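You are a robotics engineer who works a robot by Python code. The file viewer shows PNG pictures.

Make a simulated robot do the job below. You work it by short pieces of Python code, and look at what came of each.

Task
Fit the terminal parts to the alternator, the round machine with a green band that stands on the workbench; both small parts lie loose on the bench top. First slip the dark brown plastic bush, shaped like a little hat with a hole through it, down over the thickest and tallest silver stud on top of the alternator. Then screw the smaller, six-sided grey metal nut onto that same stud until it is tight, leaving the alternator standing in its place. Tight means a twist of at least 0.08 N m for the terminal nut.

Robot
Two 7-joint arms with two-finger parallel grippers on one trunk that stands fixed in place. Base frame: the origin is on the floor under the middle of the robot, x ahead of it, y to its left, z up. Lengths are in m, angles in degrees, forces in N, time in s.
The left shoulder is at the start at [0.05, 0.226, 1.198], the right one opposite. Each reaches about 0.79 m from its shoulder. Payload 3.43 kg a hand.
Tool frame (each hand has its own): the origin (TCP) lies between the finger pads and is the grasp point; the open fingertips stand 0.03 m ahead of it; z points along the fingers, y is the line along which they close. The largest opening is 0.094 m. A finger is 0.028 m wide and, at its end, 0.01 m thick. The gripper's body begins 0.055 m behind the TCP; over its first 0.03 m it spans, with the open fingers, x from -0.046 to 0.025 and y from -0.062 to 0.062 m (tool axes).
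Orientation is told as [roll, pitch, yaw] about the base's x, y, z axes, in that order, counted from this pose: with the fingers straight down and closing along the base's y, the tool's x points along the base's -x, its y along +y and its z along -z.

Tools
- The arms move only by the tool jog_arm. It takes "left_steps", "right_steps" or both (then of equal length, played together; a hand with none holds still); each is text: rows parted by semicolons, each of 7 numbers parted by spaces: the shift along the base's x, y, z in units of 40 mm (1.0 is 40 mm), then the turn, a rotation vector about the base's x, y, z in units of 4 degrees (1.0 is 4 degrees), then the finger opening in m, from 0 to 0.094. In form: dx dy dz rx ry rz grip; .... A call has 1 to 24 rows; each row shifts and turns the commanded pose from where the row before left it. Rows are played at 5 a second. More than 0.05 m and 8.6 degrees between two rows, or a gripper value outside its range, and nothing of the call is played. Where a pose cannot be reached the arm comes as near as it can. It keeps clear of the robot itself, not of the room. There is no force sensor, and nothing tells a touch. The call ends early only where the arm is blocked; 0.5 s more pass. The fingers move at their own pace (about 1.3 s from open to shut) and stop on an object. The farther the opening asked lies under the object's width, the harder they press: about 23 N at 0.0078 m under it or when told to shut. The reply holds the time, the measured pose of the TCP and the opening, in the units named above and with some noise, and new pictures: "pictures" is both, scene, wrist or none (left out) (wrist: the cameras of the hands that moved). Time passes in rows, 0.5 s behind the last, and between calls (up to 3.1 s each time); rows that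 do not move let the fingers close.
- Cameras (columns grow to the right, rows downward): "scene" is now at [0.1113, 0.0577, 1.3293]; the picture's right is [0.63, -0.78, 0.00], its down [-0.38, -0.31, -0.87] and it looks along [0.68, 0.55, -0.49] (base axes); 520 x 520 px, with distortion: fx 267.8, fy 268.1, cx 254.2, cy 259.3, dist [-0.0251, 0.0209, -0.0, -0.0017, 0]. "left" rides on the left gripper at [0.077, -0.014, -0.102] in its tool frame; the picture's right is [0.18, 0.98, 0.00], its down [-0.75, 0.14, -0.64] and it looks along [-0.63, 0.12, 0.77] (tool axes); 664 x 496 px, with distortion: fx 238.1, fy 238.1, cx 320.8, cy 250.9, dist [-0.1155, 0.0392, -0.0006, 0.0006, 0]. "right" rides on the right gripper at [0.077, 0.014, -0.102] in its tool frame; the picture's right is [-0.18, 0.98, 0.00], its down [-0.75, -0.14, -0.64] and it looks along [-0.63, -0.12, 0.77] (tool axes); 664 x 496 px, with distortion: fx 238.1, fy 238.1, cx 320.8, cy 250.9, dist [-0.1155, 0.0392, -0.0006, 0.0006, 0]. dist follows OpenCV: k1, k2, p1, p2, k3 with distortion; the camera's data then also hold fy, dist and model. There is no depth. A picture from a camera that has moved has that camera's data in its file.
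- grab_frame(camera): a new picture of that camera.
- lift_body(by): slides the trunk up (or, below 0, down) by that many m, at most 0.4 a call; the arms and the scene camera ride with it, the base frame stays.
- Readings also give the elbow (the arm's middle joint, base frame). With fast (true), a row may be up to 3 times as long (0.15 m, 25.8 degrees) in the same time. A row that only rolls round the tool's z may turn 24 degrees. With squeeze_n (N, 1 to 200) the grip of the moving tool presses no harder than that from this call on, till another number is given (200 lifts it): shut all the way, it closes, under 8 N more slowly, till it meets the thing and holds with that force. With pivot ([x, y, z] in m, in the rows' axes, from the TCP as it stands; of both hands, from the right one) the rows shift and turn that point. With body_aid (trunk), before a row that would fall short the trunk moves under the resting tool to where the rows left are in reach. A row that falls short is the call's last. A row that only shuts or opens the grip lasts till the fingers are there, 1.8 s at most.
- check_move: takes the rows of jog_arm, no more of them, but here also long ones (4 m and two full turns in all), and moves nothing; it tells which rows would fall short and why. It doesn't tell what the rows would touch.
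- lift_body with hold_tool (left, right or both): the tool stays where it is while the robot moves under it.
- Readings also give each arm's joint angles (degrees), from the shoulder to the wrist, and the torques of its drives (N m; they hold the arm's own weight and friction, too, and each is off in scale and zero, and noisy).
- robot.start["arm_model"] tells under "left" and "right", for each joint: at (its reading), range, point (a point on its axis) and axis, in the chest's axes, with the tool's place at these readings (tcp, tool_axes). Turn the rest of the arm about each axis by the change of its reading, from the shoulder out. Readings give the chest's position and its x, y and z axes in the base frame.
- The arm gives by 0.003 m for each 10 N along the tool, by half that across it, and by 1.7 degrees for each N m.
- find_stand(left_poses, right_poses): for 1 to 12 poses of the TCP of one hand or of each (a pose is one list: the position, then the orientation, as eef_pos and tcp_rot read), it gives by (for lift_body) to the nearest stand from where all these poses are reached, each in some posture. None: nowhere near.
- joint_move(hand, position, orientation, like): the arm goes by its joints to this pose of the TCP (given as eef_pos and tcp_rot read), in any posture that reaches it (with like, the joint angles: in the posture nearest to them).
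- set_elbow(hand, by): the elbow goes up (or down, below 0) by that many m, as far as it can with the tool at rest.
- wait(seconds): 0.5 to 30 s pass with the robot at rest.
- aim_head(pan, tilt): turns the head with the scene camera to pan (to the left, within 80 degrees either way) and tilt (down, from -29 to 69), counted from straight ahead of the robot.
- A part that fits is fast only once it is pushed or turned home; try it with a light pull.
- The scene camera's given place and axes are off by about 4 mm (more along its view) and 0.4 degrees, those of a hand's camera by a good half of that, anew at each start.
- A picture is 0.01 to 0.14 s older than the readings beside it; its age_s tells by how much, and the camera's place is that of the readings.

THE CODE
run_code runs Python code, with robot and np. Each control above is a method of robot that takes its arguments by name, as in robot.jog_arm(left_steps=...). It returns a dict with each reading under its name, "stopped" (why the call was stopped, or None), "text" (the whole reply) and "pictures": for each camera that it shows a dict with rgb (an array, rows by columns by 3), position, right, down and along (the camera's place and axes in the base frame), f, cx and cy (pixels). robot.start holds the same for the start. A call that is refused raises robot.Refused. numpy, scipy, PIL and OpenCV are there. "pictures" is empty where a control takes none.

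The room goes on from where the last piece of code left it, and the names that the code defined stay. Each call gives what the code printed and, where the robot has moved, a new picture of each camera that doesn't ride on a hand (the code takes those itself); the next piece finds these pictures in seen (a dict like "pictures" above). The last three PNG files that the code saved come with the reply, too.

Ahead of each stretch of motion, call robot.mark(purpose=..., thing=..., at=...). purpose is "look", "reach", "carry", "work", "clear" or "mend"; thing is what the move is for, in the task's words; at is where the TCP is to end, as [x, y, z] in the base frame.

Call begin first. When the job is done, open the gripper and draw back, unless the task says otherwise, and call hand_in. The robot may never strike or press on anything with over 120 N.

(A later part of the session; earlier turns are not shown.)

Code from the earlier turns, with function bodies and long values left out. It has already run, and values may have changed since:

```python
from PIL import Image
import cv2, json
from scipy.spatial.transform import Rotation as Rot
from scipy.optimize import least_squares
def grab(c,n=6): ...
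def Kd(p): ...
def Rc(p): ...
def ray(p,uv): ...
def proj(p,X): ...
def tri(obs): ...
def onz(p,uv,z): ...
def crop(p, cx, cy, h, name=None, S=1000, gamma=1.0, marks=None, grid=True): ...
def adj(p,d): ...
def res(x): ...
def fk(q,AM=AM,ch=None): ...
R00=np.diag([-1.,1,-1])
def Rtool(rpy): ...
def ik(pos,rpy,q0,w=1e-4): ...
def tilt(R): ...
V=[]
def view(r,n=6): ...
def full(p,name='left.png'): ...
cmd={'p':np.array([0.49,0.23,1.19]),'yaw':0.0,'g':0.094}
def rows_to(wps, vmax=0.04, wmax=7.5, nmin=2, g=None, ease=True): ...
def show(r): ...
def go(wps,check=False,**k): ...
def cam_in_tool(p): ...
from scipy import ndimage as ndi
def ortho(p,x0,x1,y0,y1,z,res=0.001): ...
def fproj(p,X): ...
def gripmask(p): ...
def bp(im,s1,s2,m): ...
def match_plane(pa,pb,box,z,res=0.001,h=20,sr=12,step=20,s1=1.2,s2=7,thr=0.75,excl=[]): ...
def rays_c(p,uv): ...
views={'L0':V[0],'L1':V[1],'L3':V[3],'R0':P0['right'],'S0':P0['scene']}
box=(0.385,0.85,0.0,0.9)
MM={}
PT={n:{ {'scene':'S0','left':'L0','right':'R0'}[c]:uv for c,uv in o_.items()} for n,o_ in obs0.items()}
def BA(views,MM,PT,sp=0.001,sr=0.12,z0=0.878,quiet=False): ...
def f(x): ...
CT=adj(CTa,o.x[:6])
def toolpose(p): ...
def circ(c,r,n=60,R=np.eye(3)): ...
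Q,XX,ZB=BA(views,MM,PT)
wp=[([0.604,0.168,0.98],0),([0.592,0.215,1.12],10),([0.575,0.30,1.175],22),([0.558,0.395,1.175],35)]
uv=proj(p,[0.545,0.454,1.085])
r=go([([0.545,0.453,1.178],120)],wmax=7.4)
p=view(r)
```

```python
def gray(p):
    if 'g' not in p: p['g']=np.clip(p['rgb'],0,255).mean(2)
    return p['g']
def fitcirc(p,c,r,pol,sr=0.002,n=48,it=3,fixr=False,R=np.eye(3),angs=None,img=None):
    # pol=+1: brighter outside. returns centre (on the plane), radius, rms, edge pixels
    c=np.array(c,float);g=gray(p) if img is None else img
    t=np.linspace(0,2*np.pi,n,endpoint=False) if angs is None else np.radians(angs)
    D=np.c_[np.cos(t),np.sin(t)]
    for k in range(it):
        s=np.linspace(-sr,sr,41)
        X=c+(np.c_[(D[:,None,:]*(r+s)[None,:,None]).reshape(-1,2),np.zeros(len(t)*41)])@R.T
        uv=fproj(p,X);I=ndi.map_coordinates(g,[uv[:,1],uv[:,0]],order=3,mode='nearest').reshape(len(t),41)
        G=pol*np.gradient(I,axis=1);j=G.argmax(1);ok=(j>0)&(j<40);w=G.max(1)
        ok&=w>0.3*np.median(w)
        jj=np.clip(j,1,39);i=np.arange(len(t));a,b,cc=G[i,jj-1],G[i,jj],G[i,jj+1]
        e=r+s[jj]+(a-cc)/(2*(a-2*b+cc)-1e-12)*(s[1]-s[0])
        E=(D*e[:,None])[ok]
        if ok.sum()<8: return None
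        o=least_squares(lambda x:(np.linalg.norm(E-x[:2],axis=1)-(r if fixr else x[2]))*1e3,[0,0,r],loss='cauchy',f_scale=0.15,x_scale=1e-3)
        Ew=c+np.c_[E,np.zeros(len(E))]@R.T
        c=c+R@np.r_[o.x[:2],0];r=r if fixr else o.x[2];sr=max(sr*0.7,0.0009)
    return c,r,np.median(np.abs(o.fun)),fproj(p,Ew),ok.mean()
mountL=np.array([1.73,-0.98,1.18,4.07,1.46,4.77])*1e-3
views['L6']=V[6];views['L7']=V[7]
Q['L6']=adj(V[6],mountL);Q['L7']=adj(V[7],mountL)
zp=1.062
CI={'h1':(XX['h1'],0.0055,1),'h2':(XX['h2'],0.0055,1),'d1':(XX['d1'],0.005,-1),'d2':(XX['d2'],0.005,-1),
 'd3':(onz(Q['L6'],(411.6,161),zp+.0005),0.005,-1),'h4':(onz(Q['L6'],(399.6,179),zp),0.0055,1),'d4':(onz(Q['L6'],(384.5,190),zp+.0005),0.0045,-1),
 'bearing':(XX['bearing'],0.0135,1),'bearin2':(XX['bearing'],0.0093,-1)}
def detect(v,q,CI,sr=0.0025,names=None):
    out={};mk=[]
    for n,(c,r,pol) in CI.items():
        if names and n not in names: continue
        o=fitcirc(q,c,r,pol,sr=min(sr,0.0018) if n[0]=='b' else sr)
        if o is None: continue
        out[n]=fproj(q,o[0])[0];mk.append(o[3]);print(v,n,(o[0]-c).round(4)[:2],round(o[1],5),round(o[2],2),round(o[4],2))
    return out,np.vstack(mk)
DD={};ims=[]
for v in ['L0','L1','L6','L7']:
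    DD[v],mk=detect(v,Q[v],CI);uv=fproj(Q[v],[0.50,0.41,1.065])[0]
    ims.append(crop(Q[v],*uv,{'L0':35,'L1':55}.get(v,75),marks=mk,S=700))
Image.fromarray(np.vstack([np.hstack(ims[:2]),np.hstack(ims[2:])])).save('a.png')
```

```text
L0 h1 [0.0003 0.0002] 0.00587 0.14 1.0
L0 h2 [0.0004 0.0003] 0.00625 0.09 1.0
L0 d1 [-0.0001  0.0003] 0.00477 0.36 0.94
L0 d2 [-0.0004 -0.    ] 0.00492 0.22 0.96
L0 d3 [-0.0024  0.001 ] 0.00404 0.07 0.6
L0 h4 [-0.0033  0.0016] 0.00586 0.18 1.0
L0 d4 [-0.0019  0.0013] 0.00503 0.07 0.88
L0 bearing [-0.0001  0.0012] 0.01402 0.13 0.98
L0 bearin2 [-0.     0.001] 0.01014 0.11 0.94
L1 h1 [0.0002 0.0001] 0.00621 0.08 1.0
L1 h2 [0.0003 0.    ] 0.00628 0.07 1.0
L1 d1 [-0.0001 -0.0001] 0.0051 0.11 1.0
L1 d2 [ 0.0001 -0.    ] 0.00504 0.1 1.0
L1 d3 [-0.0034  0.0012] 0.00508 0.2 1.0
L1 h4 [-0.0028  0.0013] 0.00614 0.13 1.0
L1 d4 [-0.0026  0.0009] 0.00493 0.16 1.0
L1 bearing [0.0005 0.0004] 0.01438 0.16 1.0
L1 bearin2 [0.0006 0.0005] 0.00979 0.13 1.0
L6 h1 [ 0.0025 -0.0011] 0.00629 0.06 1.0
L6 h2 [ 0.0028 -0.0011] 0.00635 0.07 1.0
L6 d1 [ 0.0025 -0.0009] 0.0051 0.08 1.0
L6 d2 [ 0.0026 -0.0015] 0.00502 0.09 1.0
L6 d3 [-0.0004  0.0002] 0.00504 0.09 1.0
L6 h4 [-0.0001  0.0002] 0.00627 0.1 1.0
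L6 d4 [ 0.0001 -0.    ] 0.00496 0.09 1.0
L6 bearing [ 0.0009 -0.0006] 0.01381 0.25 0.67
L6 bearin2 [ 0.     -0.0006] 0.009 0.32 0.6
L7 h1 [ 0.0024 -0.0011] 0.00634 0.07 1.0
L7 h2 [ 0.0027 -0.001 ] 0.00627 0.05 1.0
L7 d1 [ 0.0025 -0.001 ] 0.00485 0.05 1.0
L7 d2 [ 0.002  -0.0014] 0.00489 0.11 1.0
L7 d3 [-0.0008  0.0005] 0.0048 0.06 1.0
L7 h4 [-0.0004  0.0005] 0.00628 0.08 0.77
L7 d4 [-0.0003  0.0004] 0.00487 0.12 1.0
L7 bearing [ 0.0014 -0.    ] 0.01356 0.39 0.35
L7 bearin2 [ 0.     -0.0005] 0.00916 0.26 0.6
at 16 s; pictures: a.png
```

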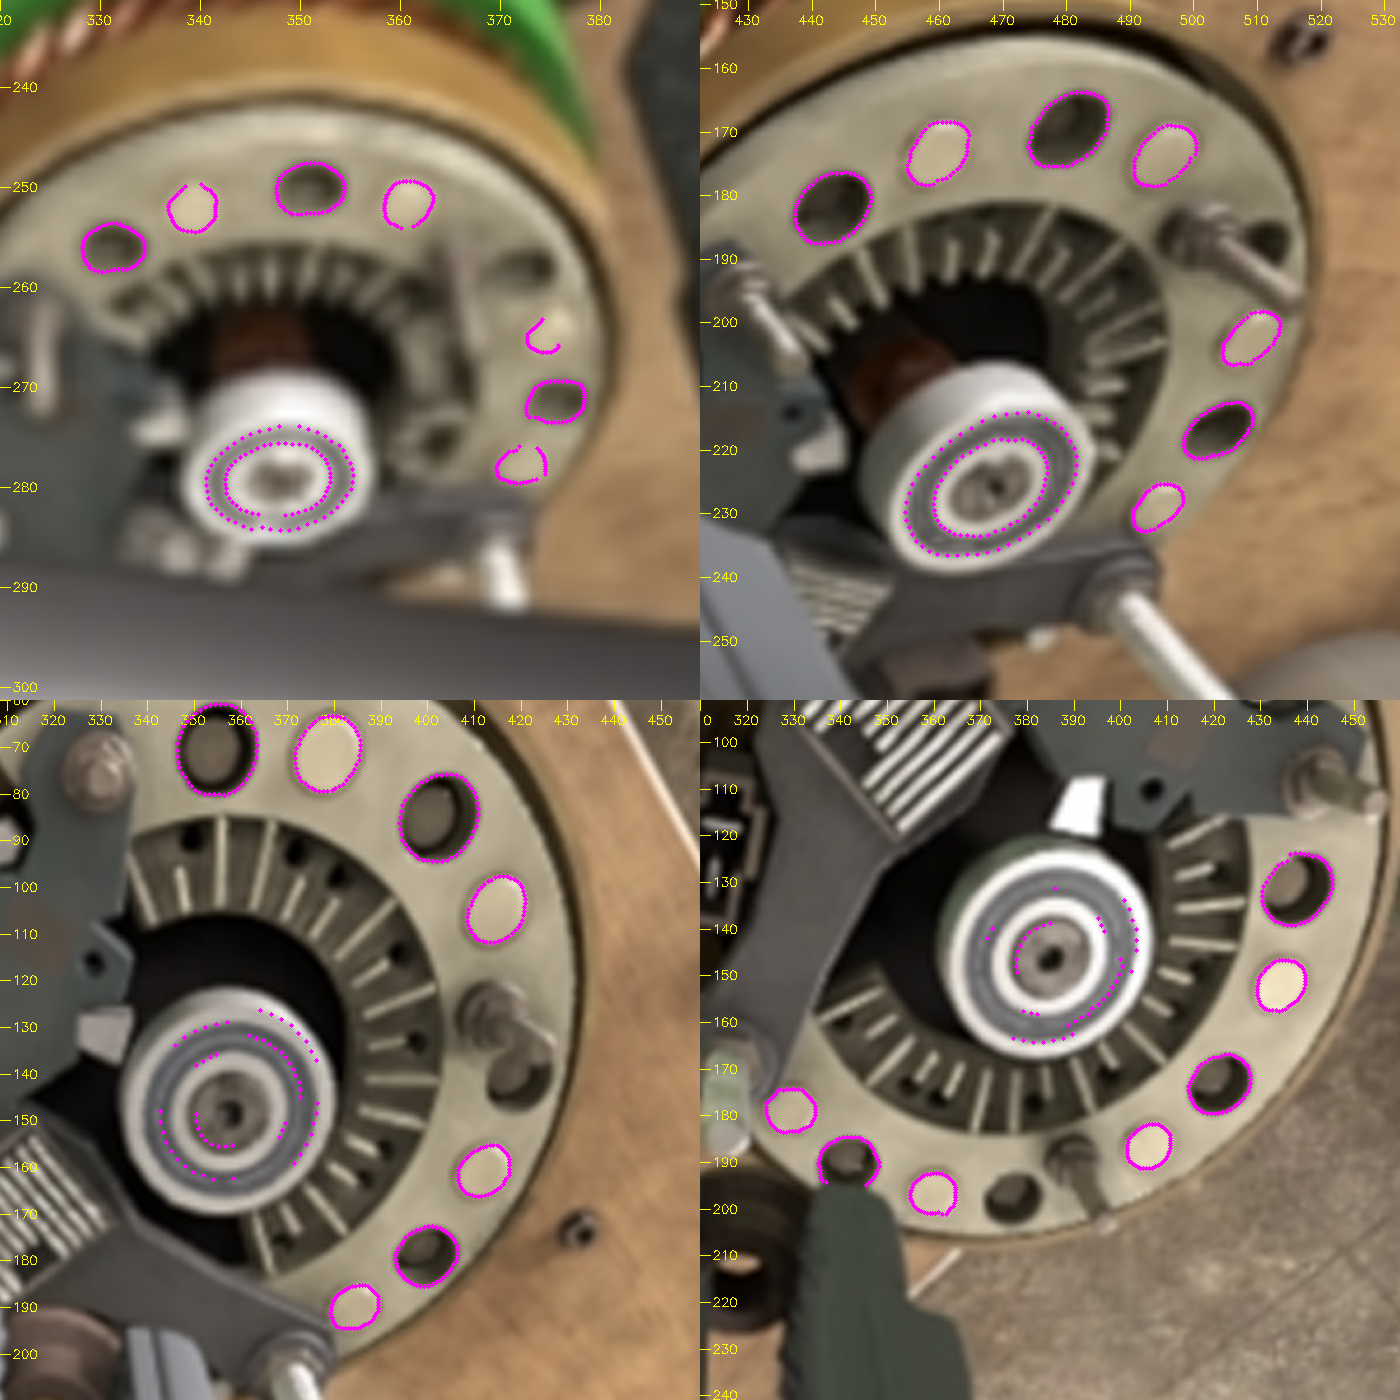

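```python
def store(v,D,skip=()):
    for n,uv in D.items():
        if n not in skip: PT.setdefault(n,{})[v]=tuple(uv)
for v in ['L0','L1']: store(v,DD[v],skip=['bearin2']+(['d3','d4'] if v=='L0' else []))
for v in ['L6','L7']: store(v,DD[v],skip=['bearing','bearin2'])
PT['bearing'].update(L6=(357.6,148.0),L7=(385.3,146.0))
PT['studtop'].update(L6=(377.0,223.7),L7=(315.4,184.6))
PT.pop('studbase',None)
for a,b in [('L1','L6'),('L1','L7'),('L6','L7'),('L0','L6'),('L0','L7')]:
    MM[a,b]=match_plane(Q[a],Q[b],box,ZB,excl=[(0.603,0.16,0.03),(0.52,0.4,0.09),(0.47,0.59,0.015)],s1=1.5,sr=10,step=24);print(a,b,len(MM[a,b]))
Q,XX,ZB=BA(views,MM,PT,quiet=True)
for n in CI: CI[n]=(XX['bearing' if n[0]=='b' else n],{'h':0.0063,'d':0.005}.get(n[0],0.0142 if n=='bearing' else 0.0098),CI[n][2])
for v in ['L0','L1','L6','L7']:
    DD[v],mk=detect(v,Q[v],CI,sr=0.0015);store(v,DD[v],skip=['bearin2'])
Q,XX,ZB=BA(views,MM,PT)
```

```text
L1 L6 165
L1 L7 55
L6 L7 54
L0 L6 84
L0 L7 17
L0 h1 [0.0001 0.0001] 0.00588 0.14 1.0
L0 h2 [0.0001 0.0001] 0.00626 0.09 1.0
L0 d1 [-0.0001  0.0001] 0.00475 0.28 0.88
L0 d2 [-0.0004 -0.0001] 0.00528 0.12 0.73
L0 d3 [0.0002 0.0002] 0.00479 0.15 0.85
L0 h4 [-0.0005  0.0002] 0.00586 0.19 1.0
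L0 d4 [0.0006 0.0002] 0.00504 0.07 0.85
L0 bearing [-0.0005  0.0002] 0.01405 0.13 0.98
L0 bearin2 [-0.0004  0.    ] 0.01017 0.11 0.94
L1 h1 [0.0001 0.0001] 0.00621 0.08 1.0
L1 h2 [ 0.0001 -0.    ] 0.00628 0.07 1.0
L1 d1 [-0.0001 -0.0001] 0.0051 0.11 1.0
L1 d2 [0.0001 0.0002] 0.00504 0.1 1.0
L1 d3 [-0.0001  0.0001] 0.00503 0.19 1.0
L1 h4 [0.0001 0.0001] 0.00615 0.12 1.0
L1 d4 [-0.     -0.0002] 0.00493 0.15 0.98
L1 bearing [ 0.     -0.0001] 0.01443 0.15 1.0
L1 bearin2 [ 0.0001 -0.0001] 0.00982 0.13 1.0
L6 h1 [-0.0001  0.0001] 0.00629 0.06 1.0
L6 h2 [-0.0001  0.    ] 0.00636 0.07 1.0
L6 d1 [-0.0001  0.0001] 0.00511 0.08 1.0
L6 d2 [ 0. -0.] 0.00502 0.09 1.0
L6 d3 [0.0001 0.0001] 0.00505 0.09 1.0
L6 h4 [0. 0.] 0.00628 0.11 1.0
L6 d4 [0.     0.0001] 0.00496 0.09 1.0
L6 bearing [0.0002 0.0002] 0.01452 0.08 1.0
L6 bearin2 [0.0003 0.0001] 0.00977 0.06 1.0
L7 h1 [-0.  0.] 0.00632 0.07 1.0
L7 h2 [ 0.0002 -0.    ] 0.00625 0.05 1.0
L7 d1 [ 0.0001 -0.    ] 0.00484 0.05 1.0
L7 d2 [-0.0001 -0.0001] 0.00487 0.11 1.0
L7 d3 [ 0.0001 -0.0001] 0.00478 0.05 0.98
L7 h4 [ 0.     -0.0001] 0.00626 0.07 0.79
L7 d4 [-0.0001  0.    ] 0.00485 0.12 1.0
L7 bearing [0.0003 0.0003] 0.01456 0.05 1.0
L7 bearin2 [0.0003 0.0003] 0.00974 0.05 1.0
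cost 219.94722041976027 4086 bench z 0.8759437554839018
mount [[ 1.62 -0.25  1.84  3.52  1.46  6.68]
 [-1.58  0.82 -1.6  -1.89  0.61 -1.79]
 [ 4.09 -1.61  4.01  0.1   2.52  4.34]]
L0 [ 0.   -0.39  0.24 -0.14 -1.24 -0.59]
L1 [ 0.29 -0.37 -0.23 -1.05 -0.89  0.  ]
L3 [0.23 0.17 1.13 0.98 0.15 0.99]
R0 [-0.58  0.3  -0.59 -1.    0.32 -0.95]
S0 [ 0.45 -0.18  0.45  0.02  0.4   0.69]
L4 [-0.58  1.1  -0.48  0.26 -0.5   0.81]
L6 [ 0.91 -0.42 -0.71  1.07  2.19  0.75]
L7 [-0.26 -0.18  0.73  0.73  1.06  1.58]
bearing [0.5202 0.3987 1.0846] [[-0.2, -0.2], [-0.1, 0.2], [-0.3, -0.2], [0.1, 0.1], [0.0, 0.0], [0.0, 0.1]]
stud2 [0.5024 0.349  1.0899] [[-0.1, 0.3], [-0.3, -0.0], [-0.1, 0.7], [0.5, -0.4]]
stud3 [0.5628 0.3476 1.0895] [[0.0, 0.0], [0.0, 0.0]]
bush [0.6052 0.1615 0.8868] [[0.2, 0.2], [-0.1, 0.4], [0.1, 0.1], [0.2, -0.1], [-0.1, -0.0]]
nut [0.4698 0.588  0.883 ] [[-0.2, 0.1], [-0.3, 0.2], [-0.1, -0.3], [0.1, 0.3]]
spot [0.4431 0.1407 0.8759] [[0.1, -0.1], [0.0, -0.1], [-0.0, -0.1], [-0.0, 0.1]]
h1 [0.4866 0.36   1.0623] [[-0.2, 0.0], [-0.1, -0.0], [0.2, -0.0], [-0.1, -0.1], [-0.2, 0.1], [0.0, -0.0]]
h2 [0.4662 0.3926 1.0624] [[-0.2, -0.2], [-0.1, -0.0], [-0.1, -0.0], [0.1, -0.1], [-0.1, 0.1], [0.1, 0.2]]
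d1 [0.4742 0.3725 1.0629] [[-0.2, -0.0], [-0.1, 0.0], [0.0, -0.2], [-0.0, 0.1], [-0.2, -0.0], [-0.0, 0.1]]
d2 [0.4666 0.4108 1.0627] [[-0.0, -0.0], [-0.1, 0.2], [0.0, -0.1], [-0.1, -0.1], [0.0, 0.0], [-0.0, 0.0]]
studtop [0.5465 0.4527 1.1041] [[0.4, 0.3], [0.3, -0.1], [0.0, -0.6], [-0.3, -0.1]]
h4 [0.5114 0.4555 1.0623] [[-0.2, 0.2], [-0.0, -0.1], [0.0, -0.1], [-0.1, 0.1]]
d3 [0.4932 0.4484 1.0627] [[-0.1, 0.1], [0.0, -0.1], [-0.1, 0.2], [-0.1, -0.0]]
d4 [0.5287 0.454  1.0631] [[0.1, 0.1], [-0.1, -0.0], [-0.0, -0.0], [-0.0, -0.2]]
at 16 s; pictures: none, as the robot has not moved
```

```python
def sil(p,c,r,zs):
    d=np.array(c[:2])-p['position'][:2];d/=np.linalg.norm(d);n=np.array([-d[1],d[0]])
    return np.array([[*(np.array(c[:2])+s*r*n),z] for s in (-1,1) for z in zs])
def studmarks(q,c,r=0.004,zt=None,zb=1.069):
    zt=c[2] if zt is None else zt
    return np.vstack([fproj(q,circ([c[0],c[1],zt],r-0.0007,24)),fproj(q,circ([c[0],c[1],zt-0.0007],r,24)),fproj(q,sil(q,c,r,np.linspace(zb,zt,16))),fproj(q,circ([c[0],c[1],zb],r,24))])
def studedges(q,c,zs):
    d=np.array(c[:2])-q['position'][:2];d/=np.linalg.norm(d);n=np.array([-d[1],d[0]])
    s=np.linspace(-0.008,0.008,81)
    X=np.array([[*(np.array(c[:2])+t*n),z] for z in zs for t in s]);uv=fproj(q,X)
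    return s,np.stack([ndi.map_coordinates(q['rgb'][...,k],[uv[:,1],uv[:,0]],order=3).reshape(len(zs),-1) for k in range(3)],-1),n
import matplotlib;matplotlib.use('Agg');import matplotlib.pyplot as plt
st=XX['studtop'].copy()
ims=[crop(Q[v],*fproj(Q[v],st-[0,0,0.016])[0],18,marks=studmarks(Q[v],st),S=600) for v in ['L1','L6','L7']]+[crop(Q['S0'],*fproj(Q['S0'],st-[0,0,0.016])[0],14,marks=studmarks(Q['S0'],st),S=600)]
Image.fromarray(np.vstack([np.hstack(ims[:2]),np.hstack(ims[2:])])).save('a.png')
fig,ax=plt.subplots(3,1,figsize=(10,10))
for a,v in zip(ax,['L1','L6','L7']):
    for zs,ls in [(np.linspace(1.092,1.101,10),'-'),(np.linspace(1.08,1.089,10),':')]:
        s,I,n=studedges(Q[v],st,zs)
        for k,col in enumerate('rgb'): a.plot(s*1000,I[...,k].mean(0),col+ls)
    a.grid();a.set_title(v+str(n.round(2)));a.set_xticks(np.arange(-8,9))
fig.savefig('b.png')
```

```text
Traceback (most recent call last):
  File "code26", line 13, in <module>
    import matplotlib;matplotlib.use('Agg');import matplotlib.pyplot as plt
    ^^^^^^^^^^^^^^^^^
ModuleNotFoundError: No module named 'matplotlib'
at 16 s; pictures: none, as the robot has not moved
```

```python
def plot(s,curves,W=1000,H=330,title='',ymax=255):
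    im=np.full((H,W,3),255,np.uint8);X=lambda x:int((x-s[0])/(s[-1]-s[0])*(W-1))
    for t in range(int(np.ceil(s[0])),int(s[-1])+1):
        cv2.line(im,(X(t),0),(X(t),H),(200,200,200),1);cv2.putText(im,str(t),(X(t)+2,H-4),0,0.45,(0,0,0),1)
    for y,col,th in curves: cv2.polylines(im,[np.array([[X(a),int(H-1-b/ymax*(H-1))] for a,b in zip(s,y)])],False,col,th)
    cv2.putText(im,title,(5,15),0,0.5,(0,0,0),1);return im
st=XX['studtop'].copy()
def studplots(vs,st):
    ims=[crop(Q[v],*fproj(Q[v],st-[0,0,0.016])[0],18,marks=studmarks(Q[v],st),S=600) for v in vs]+[crop(Q['S0'],*fproj(Q['S0'],st-[0,0,0.016])[0],14,marks=studmarks(Q['S0'],st),S=600)]
    Image.fromarray(np.vstack([np.hstack(ims[:2]),np.hstack(ims[2:])])).save('a.png')
    pl=[]
    for v in vs:
        cv=[]
        for zs,th in [(np.linspace(1.094,1.102,10),2),(np.linspace(1.081,1.089,10),1)]:
            s,I,n=studedges(Q[v],st,zs)
            for k,col in enumerate([(255,0,0),(0,160,0),(0,0,255)]): cv.append((I[...,k].mean(0),col,th))
        pl.append(plot(s*1000,cv,title=v+str(n.round(2))))
    Image.fromarray(np.vstack(pl)).save('b.png')
studplots(['L1','L6','L7'],st)
```

```text
at 16 s; pictures: a.png, b.png
```

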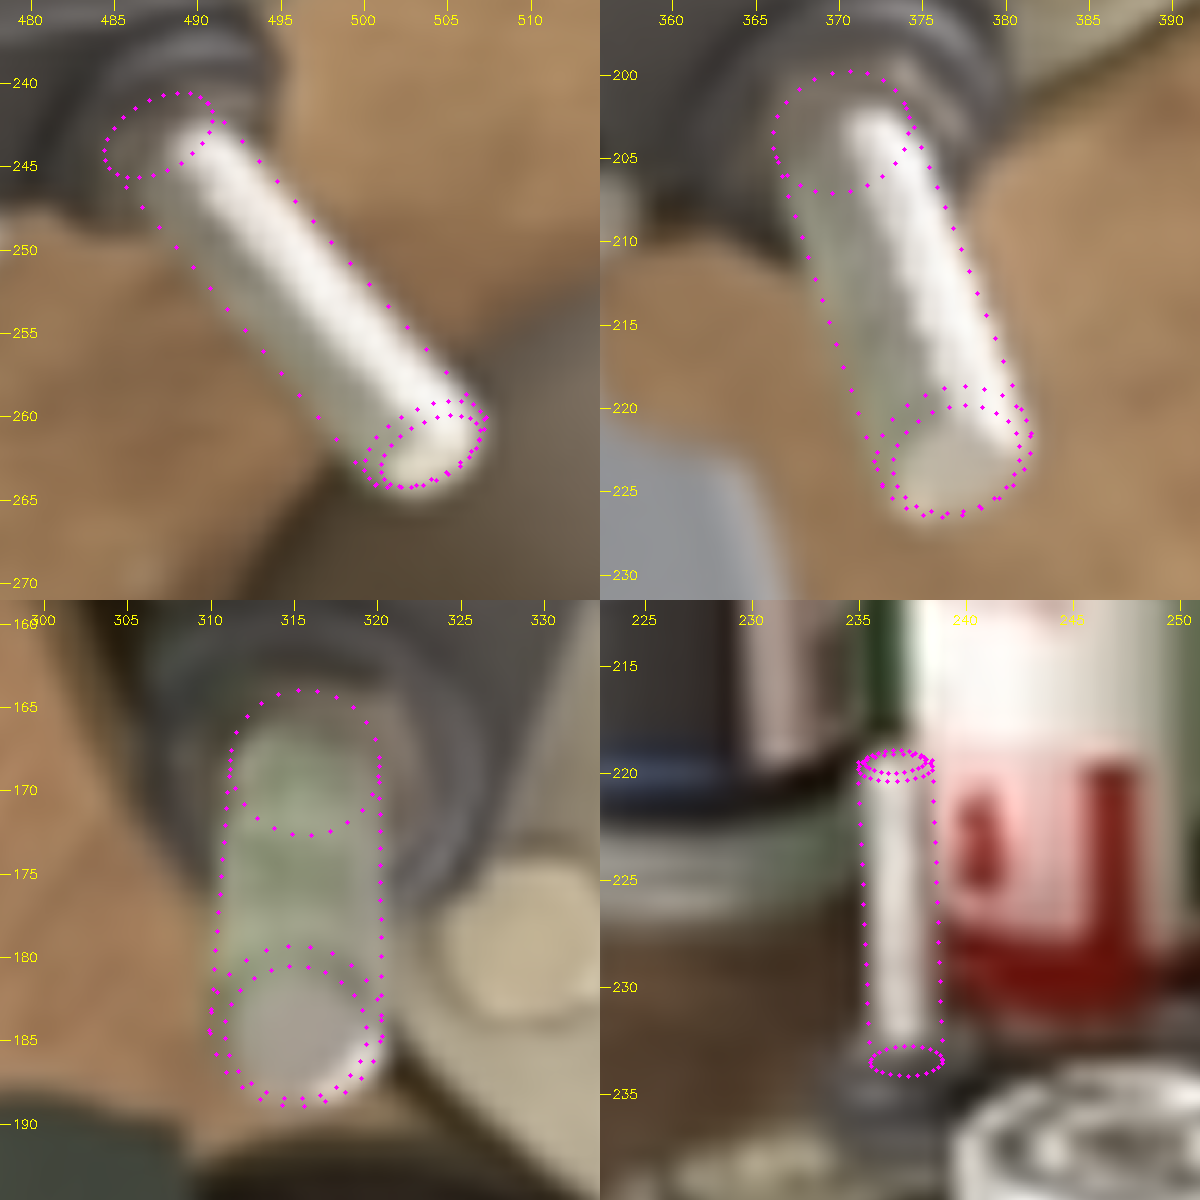

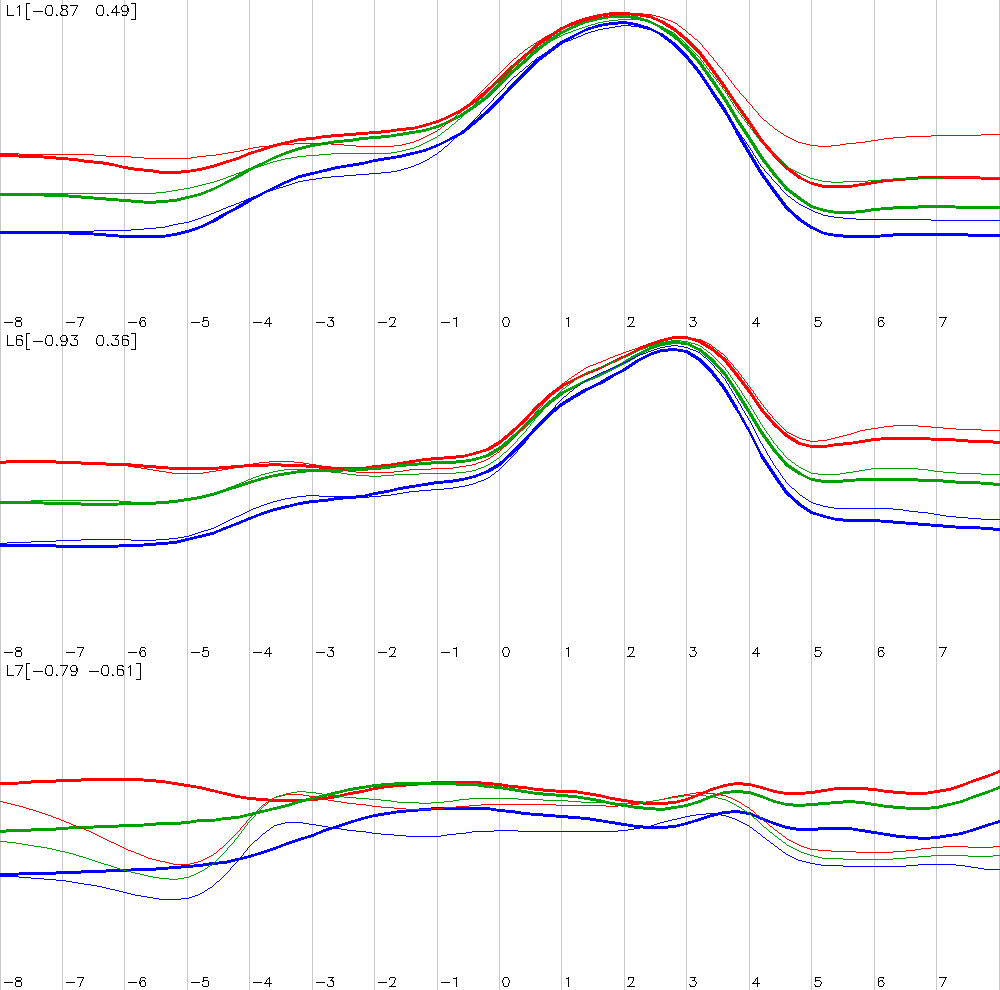

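```python
pl=[]
vv=np.linspace(186,232,231)
for i,u0 in [(4,319.3),(5,318.4),(6,318.4),(7,318.3)]:
    I=np.mean([[ndi.map_coordinates(V[i]['rgb'][...,k],[vv,np.full_like(vv,u0+du)-(vv-216)*0.02],order=3) for k in range(3)] for du in (-1,-0.5,0,0.5,1)],0)
    im=plot(vv-200,[(I[k],col,2) for k,col in enumerate([(255,0,0),(0,160,0),(0,0,255)])],W=1400,H=270,title='V%d'%i,ymax=200);pl.append(im)
Image.fromarray(np.vstack(pl)).save('b.png')
ims=[crop(V[i],319,210,23,S=650,gamma=0.65) for i in (4,5,6,7)]
Image.fromarray(np.vstack([np.hstack(ims[:2]),np.hstack(ims[2:])])).save('a.png')
for v in ['L0','L1','L3','L4','L6','L7']:
    Rt,t=toolpose(Q[v]);print(v,t.round(4),Q[v]['tcp'],Rot.from_matrix(Rt@R00).as_euler('xyz',degrees=True).round(2),Q[v]['rpy'])
```

```text
L0 [0.2797 0.2997 1.2947] [0.2792 0.3003 1.2966] [-0.01 -0.02  0.06] [ 0.   0.  -0.1]
L1 [0.4909 0.2294 1.1873] [0.4896 0.2302 1.1894] [ 0.05  0.19 -0.  ] [ 0.2  0.3 -0.1]
L3 [0.6035 0.1606 0.9628] [0.6027 0.1629 0.9662] [0.14 0.21 0.05] [ 0.2  0.3 -0.1]
L4 [0.6041 0.1606 0.9122] [0.6022 0.1614 0.9158] [0.12 0.3  0.04] [ 0.2  0.3 -0.1]
L6 [0.5585 0.3936 1.1724] [0.5597 0.3946 1.1745] [-1.000e-02  2.300e-01  3.489e+01] [-0.1  0.1 34.8]
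L7 [0.544  0.4517 1.1746] [0.5434 0.4529 1.178 ] [-5.0000e-02  2.8000e-01  1.2013e+02] [-1.000e-01  0.000e+00  1.199e+02]
at 16 s; pictures: b.png, a.png
```

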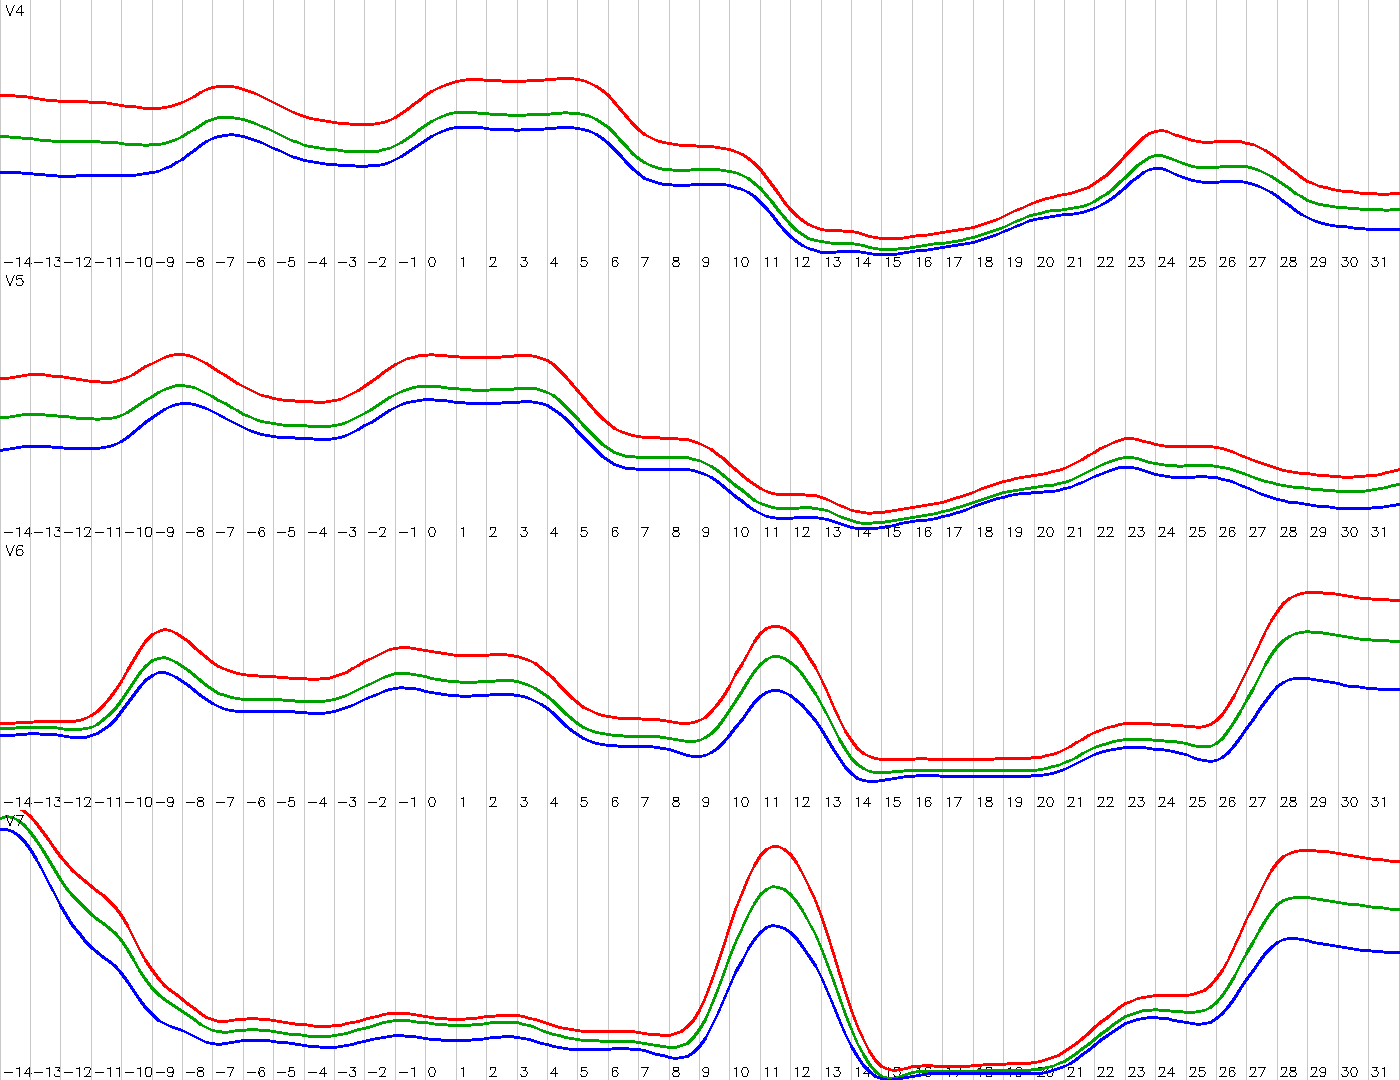

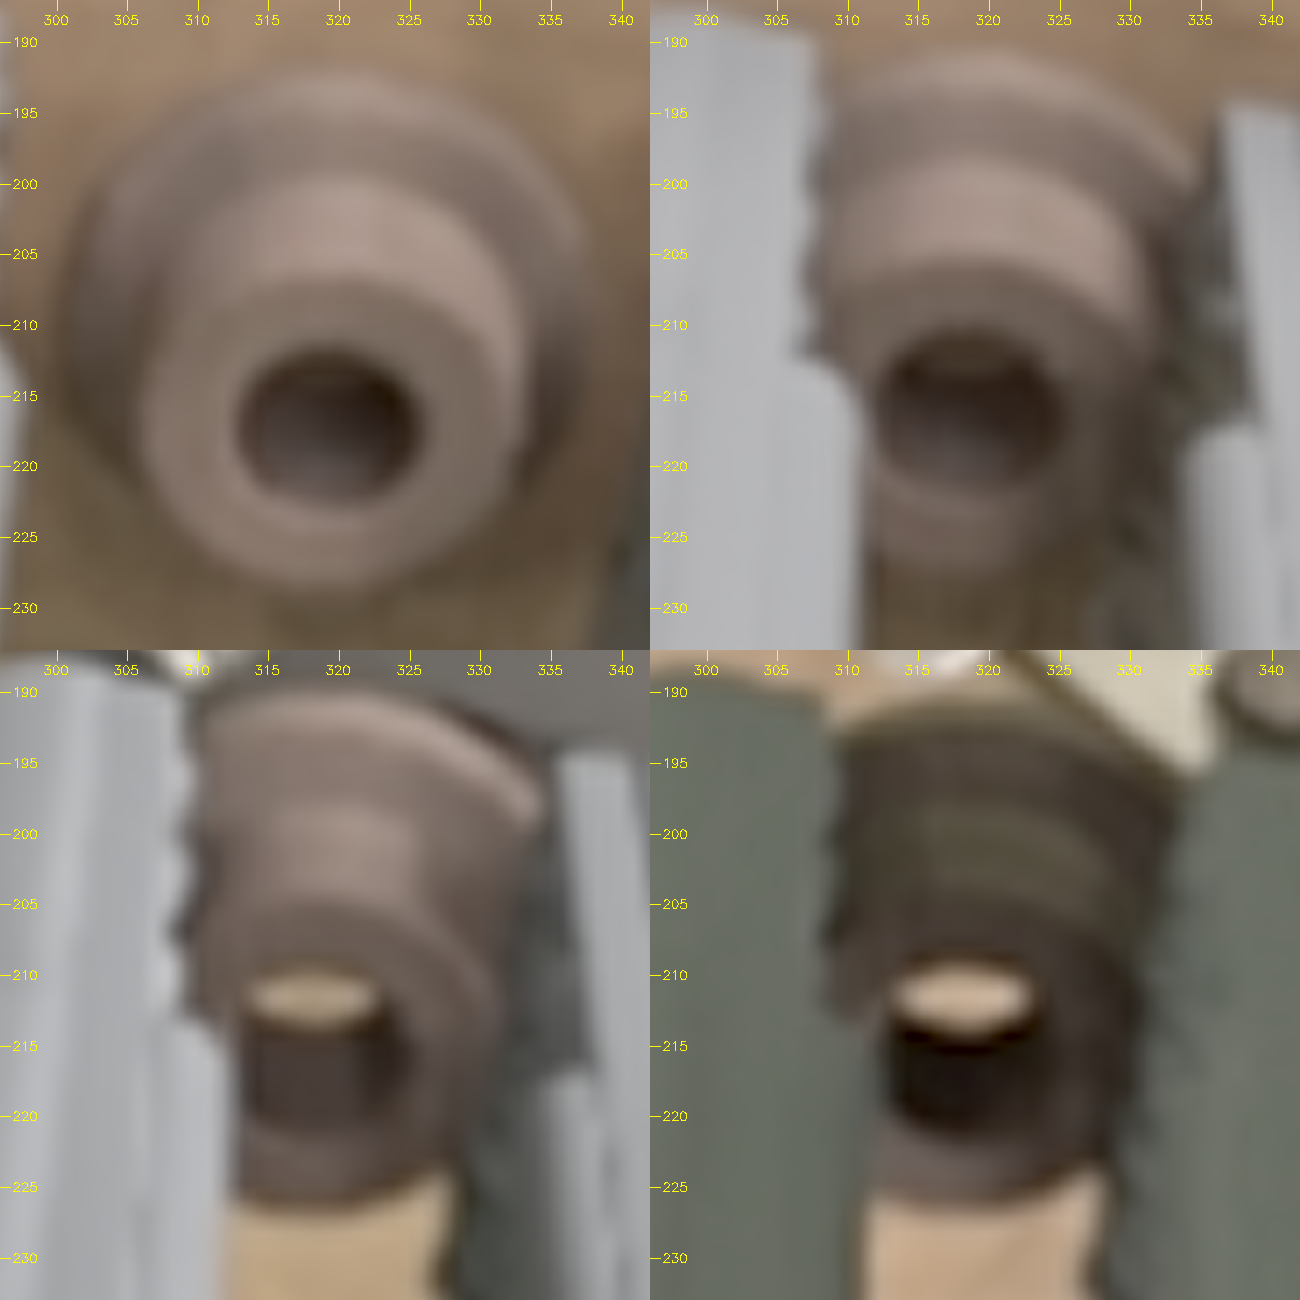

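```python
def regview(name,p,pairs,guess=None):
    views[name]=p;Q[name]=adj(p,mountL) if guess is None else guess
views['L5']=V[5];Q['L5']=adj(V[5],mountL)
MM['L4','L5']=match_plane(Q['L4'],Q['L5'],(0.5,0.75,0.02,0.34),ZB,res=0.0006,excl=[(0.603,0.16,0.035),(0.52,0.4,0.11)],s1=1.5,s2=8,sr=10,thr=0.8,step=30)
Q,XX,ZB=BA(views,MM,PT,quiet=True)
for v in ['L4','L5']:
    Rt,t=toolpose(Q[v]);print(v,t.round(4),t[2]-ZB)
def tp(uv,z):
    v=ray(CT,uv);c=CT['position'];return c+v*(z-c[2])/v[2]
zb4=toolpose(Q['L4'])[1][2]-ZB
print('V4 brim near',tp((319.8,191.7),zb4),'bottom hole far',tp((319.3,214.5),zb4),'brim sides',tp((300.4,210.5),zb4-0.003),tp((337.9,210.5),zb4-0.003))
for H in [0.0105,0.0115,0.0125]:
    print(H,'hole',tp((319.3,211.4),zb4-H),tp((319.2,222.7),zb4-H),'top',tp((319.4,206.5),zb4-H),tp((319.0,228.3),zb4-H))
zb5=toolpose(Q['L5'])[1][2]-ZB
for zb in [zb5,zb5+0.0008]:
    print('V6',zb,'brim near',tp((319.0,189.8),zb),'bottom hole far',tp((318.3,213.1),zb),'top c',tp((318.3,215.5),zb-0.0115))
```

```text
L4 [0.604  0.1607 0.9124] 0.03624421305526859
L5 [0.6053 0.1616 0.9117] 0.035594058575226795
V4 brim near [ 0.01095561 -0.0009212   0.03624421] bottom hole far [-0.0056047   0.00169406  0.03624421] brim sides [-0.00297066 -0.01131138  0.03324421] [0.00129901 0.01281117 0.03324421]
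0.0105 hole [0.00281993 0.00019308 0.02574421] [-0.00537235  0.00157965  0.02574421] top [ 0.0062147  -0.00034679  0.02574421] [-0.00966044  0.00220568  0.02574421]
0.0115 hole [3.39659651e-03 9.01208944e-05 2.47442131e-02] [-0.00473189  0.0014659   0.02474421] top [ 0.00676493 -0.00044554  0.02474421] [-0.00898659  0.00208705  0.02474421]
0.0125 hole [ 3.97326215e-03 -1.28332970e-05  2.37442131e-02] [-0.00409144  0.00135215  0.02374421] top [ 0.00731517 -0.00054429  0.02374421] [-0.00831275  0.00196842  0.02374421]
V6 0.035594058575226795 brim near [ 0.01245606 -0.00170009  0.03559406] bottom hole far [-0.00426486  0.00077644  0.03559406] top c [ 7.95608200e-04 -7.70465470e-05  2.40940586e-02]
V6 0.0363940585752268 brim near [ 0.01208334 -0.00163455  0.03639406] bottom hole far [-0.00473432  0.00085631  0.03639406] top c [3.15496850e-04 4.68431814e-06 2.48940586e-02]
at 16 s; pictures: none, as the robot has not moved
```

```python
ST=np.array([0.5466,0.4526,1.1045]);BT=np.array([-0.0002,0.0001,0.0363])
# keep the stud tied to the fitted features
ST=ST+(XX['studtop']-st)
Qref=dict(Q);XR={k:v.copy() for k,v in XX.items()}
for n in CI: CI[n]=(XR['bearing' if n[0]=='b' else n],CI[n][1],CI[n][2])
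Rt,t=toolpose(Q['L7']);b=t+Rt@BT;d=ST+[0,0,0.0025]-b;print(b,ST,d)
r=go([(cmd['p']+d,120)],vmax=0.01)
p=view(r);full(p)
crop(p,320,205,35,'a.png',gamma=0.7)
S5=grab('scene');crop(S5,237,220,22,'b.png',gamma=0.8)
```

```text
[0.54382457 0.45169679 1.13830305] [0.54651234 0.45261822 1.104569  ] [ 0.00268777  0.00092143 -0.03123405]
t 17.1 None pos [0.5475, 0.4538, 1.144] rot [0.0, 0.0, 119.8] w 0.0147 
 q [117.5, 44.8, -119.3, 46.9, -69.8, 96.5, -61.8] 
 tq [10.73, -3.14, 5.08, -1.63, 0.11, -0.09, -0.02] elbow [0.2583, 0.4267, 1.2978] cmd [0.5477 0.4539 1.1468] 120.0
at 17 s; pictures: scene, left.png, a.png, b.png
```

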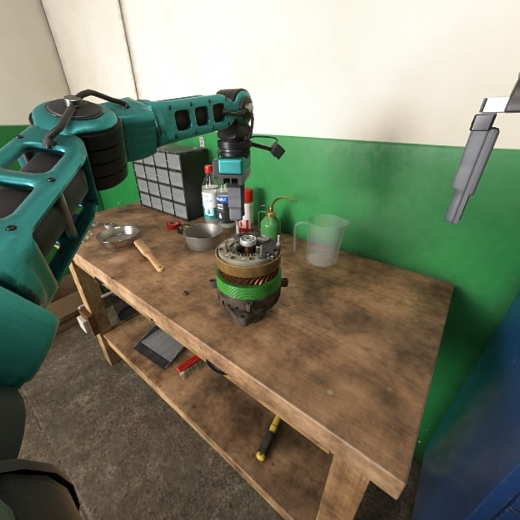

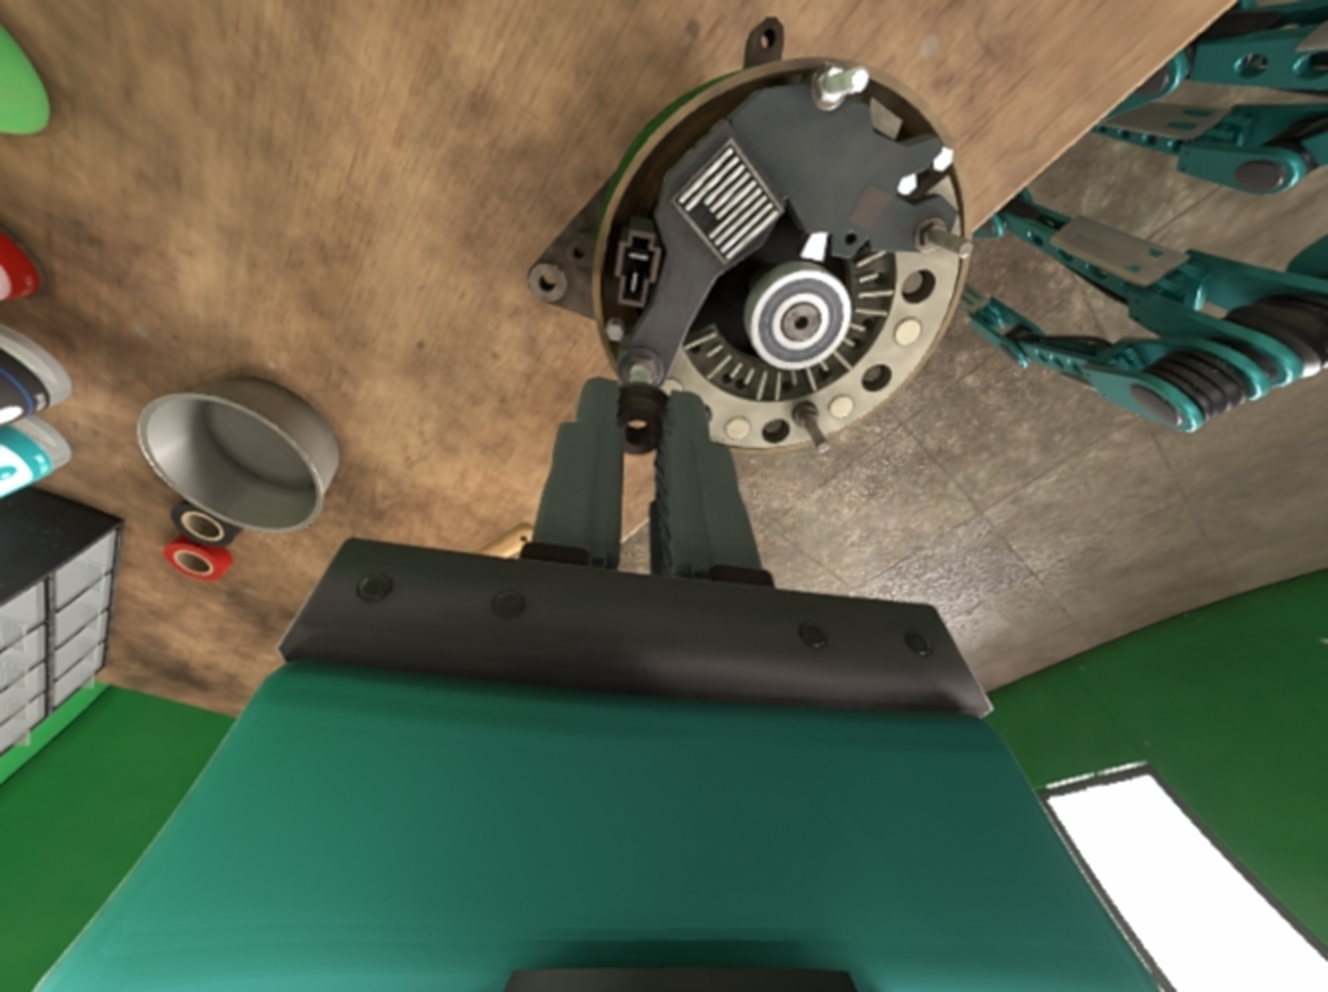

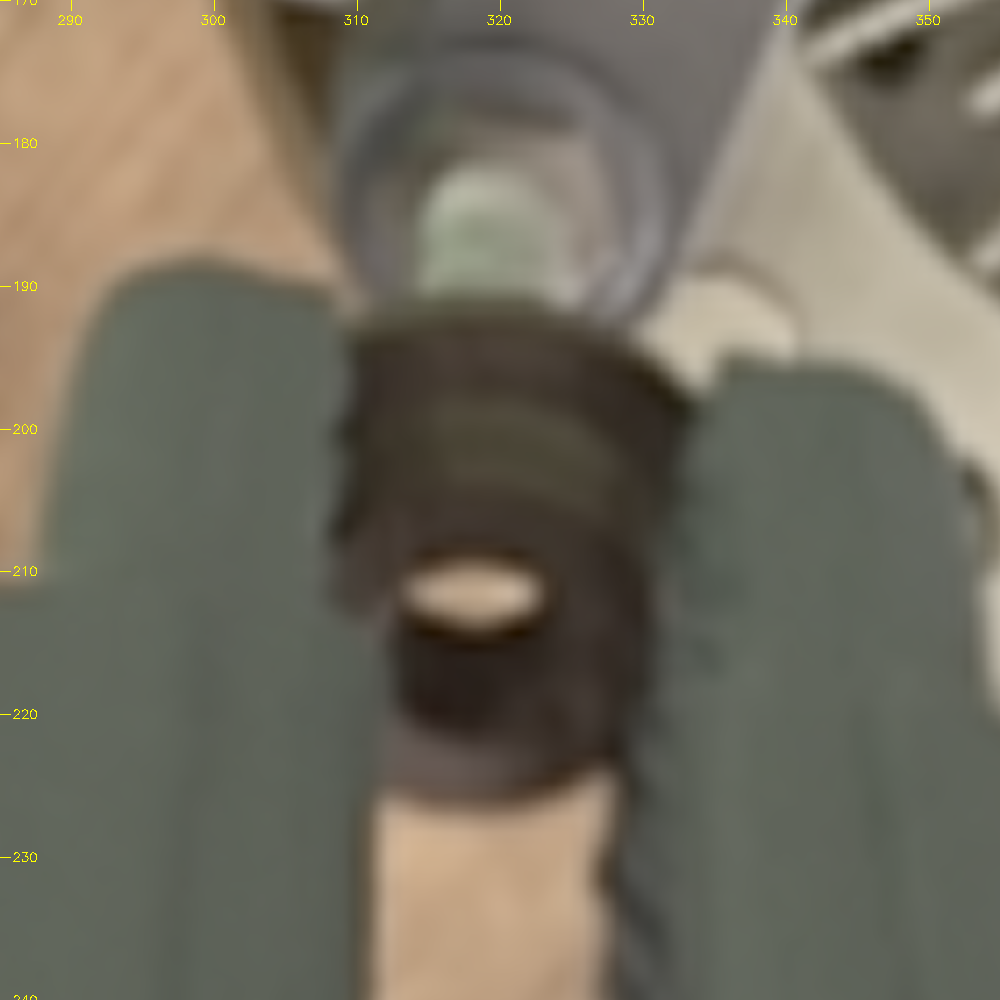

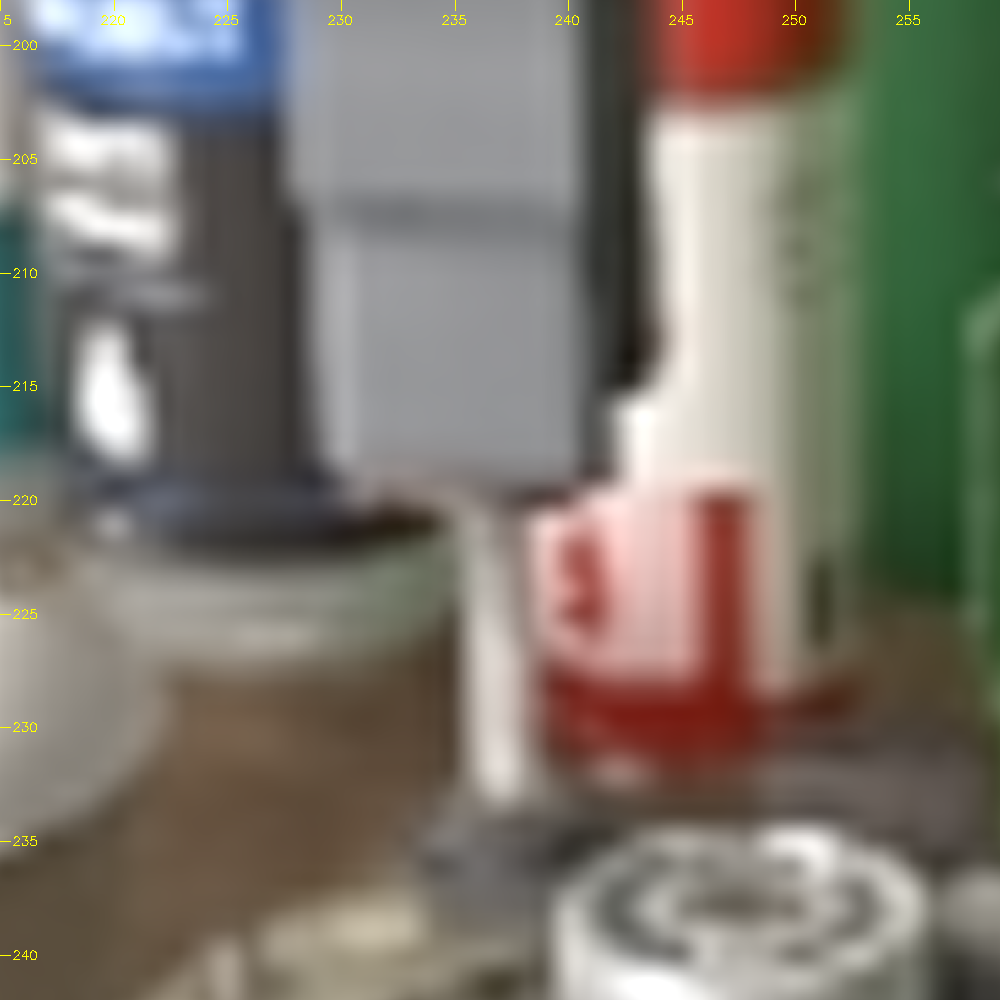

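```python
# extra features of the top, from the two close views
CI['bearing']=(XR['bearing'],0.01455,1);CI['bearin2']=(XR['bearing'],0.00975,-1)
oo=[]
for v in ['L6','L7']:
    c=onz(Qref['L7'],(377.3,197.8),1.0624);o=fitcirc(Qref[v],c,0.0063,1,sr=0.0015);print(v,o[:3]);oo.append(o[0])
CI['h3']=(oo[1],0.0063,1)
def gmask_hand(uv): # pixels that the gripper may cover
    u,v=uv[:,0],uv[:,1]
    return (v>268)|((v>183)&(u>262)&(u<384))
def localize(p,refs=('L1','L6','L7'),quiet=False,guess=None,skip=(),bench=True):
    q0_=adj(p,mountL);q=q0_ if guess is None else guess;x=np.zeros(6)
    for it,sr in enumerate([0.0025,0.0015,0.0012]):
        ob=[]
        for n,(c,r,pol) in CI.items():
            if n in skip: continue
            cu=fproj(q,circ(c,r,24))
            if gmask_hand(cu).mean()>0.15 or cu[:,1].min()<3 or cu[:,0].max()>660 or cu[:,0].min()<3: continue
            if it==0 and n[0]=='b': continue
            o=fitcirc(q,c,r,pol,sr=sr)
            if o is None or o[4]<0.8 or o[2]>0.2 or abs(o[1]-r)>0.0006: continue
            ob.append((n,c,fproj(q,o[0])[0]))
        Bm=[]
        if it>0 and bench:
            for v in refs:
                m=match_plane(Qref[v],q,box,ZB,excl=[(0.603,0.16,0.03),(0.52,0.4,0.09),(0.47,0.59,0.015)],s1=1.5,sr=6,step=24)
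                if len(m):
                    d=rays_c(Qref[v],m[:,:2])@Rc(Qref[v]);X=Qref[v]['position']+d*((ZB-Qref[v]['position'][2])/d[:,2])[:,None];Bm.append(np.c_[X,m[:,2:]])
        Bm=np.vstack(Bm) if Bm else np.zeros((0,5))
        def f(x):
            qq=adj(q0_,x);r=[x[:3]/0.0012,x[3:]/np.radians(0.12)]
            for n,c,uv in ob: e=(fproj(qq,c)[0]-uv)/0.15;r.append(np.sign(e)*np.sqrt(4*np.log1p(e*e/4)))
            if len(Bm): e=(fproj(qq,Bm[:,:3])-Bm[:,3:]).ravel()/0.5;r.append(np.sign(e)*np.sqrt(np.log1p(e*e)))
            return np.concatenate(r)
        o=least_squares(f,x,x_scale=1e-3);x=o.x;q=adj(q0_,x)
    Rt,t=toolpose(q)
    if not quiet:
        print('loc',len(ob),len(Bm),'x',np.round(x*1000,2),{n:np.round(fproj(q,c)[0]-uv,2).tolist() for n,c,uv in ob})
        print(' tool',t.round(4),Rot.from_matrix(Rt@R00).as_euler('xyz',degrees=True).round(2),'read',p['tcp'],p['rpy'])
    return q,Rt,t
q,Rt,t=localize(V[8]);b=t+Rt@BT;print('stud-bush mm',((ST-b)*1000).round(2),'tool axes',(Rt.T@(ST-b)*1000).round(2))
crop(q,320,200,30,'a.png',gamma=0.7,marks=studmarks(q,ST,zb=1.072))
```

```text
L6 (array([0.47870851, 0.43820653, 1.0624    ]), np.float64(0.006298335042479086), np.float64(0.07208612460974512))
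L7 (array([0.47896437, 0.43805996, 1.0624    ]), np.float64(0.006238725731355649), np.float64(0.07832223232420374))
loc 6 253 x [-0.36  0.7   2.55  2.86  1.07  2.86] {'h1': [0.07, -0.11], 'h2': [0.01, 0.24], 'd1': [-0.04, -0.12], 'd2': [-0.0, -0.02], 'bearing': [-0.01, 0.07], 'bearin2': [-0.04, 0.09]}
 tool [0.5471 0.4533 1.1425] [-3.0000e-02  2.7000e-01  1.2004e+02] read [0.5475 0.4538 1.144 ] [  0.    0.  119.8]
stud-bush mm [-0.48 -0.66 -1.63] tool axes [0.32 0.75 1.63]
at 17 s; pictures: a.png
```

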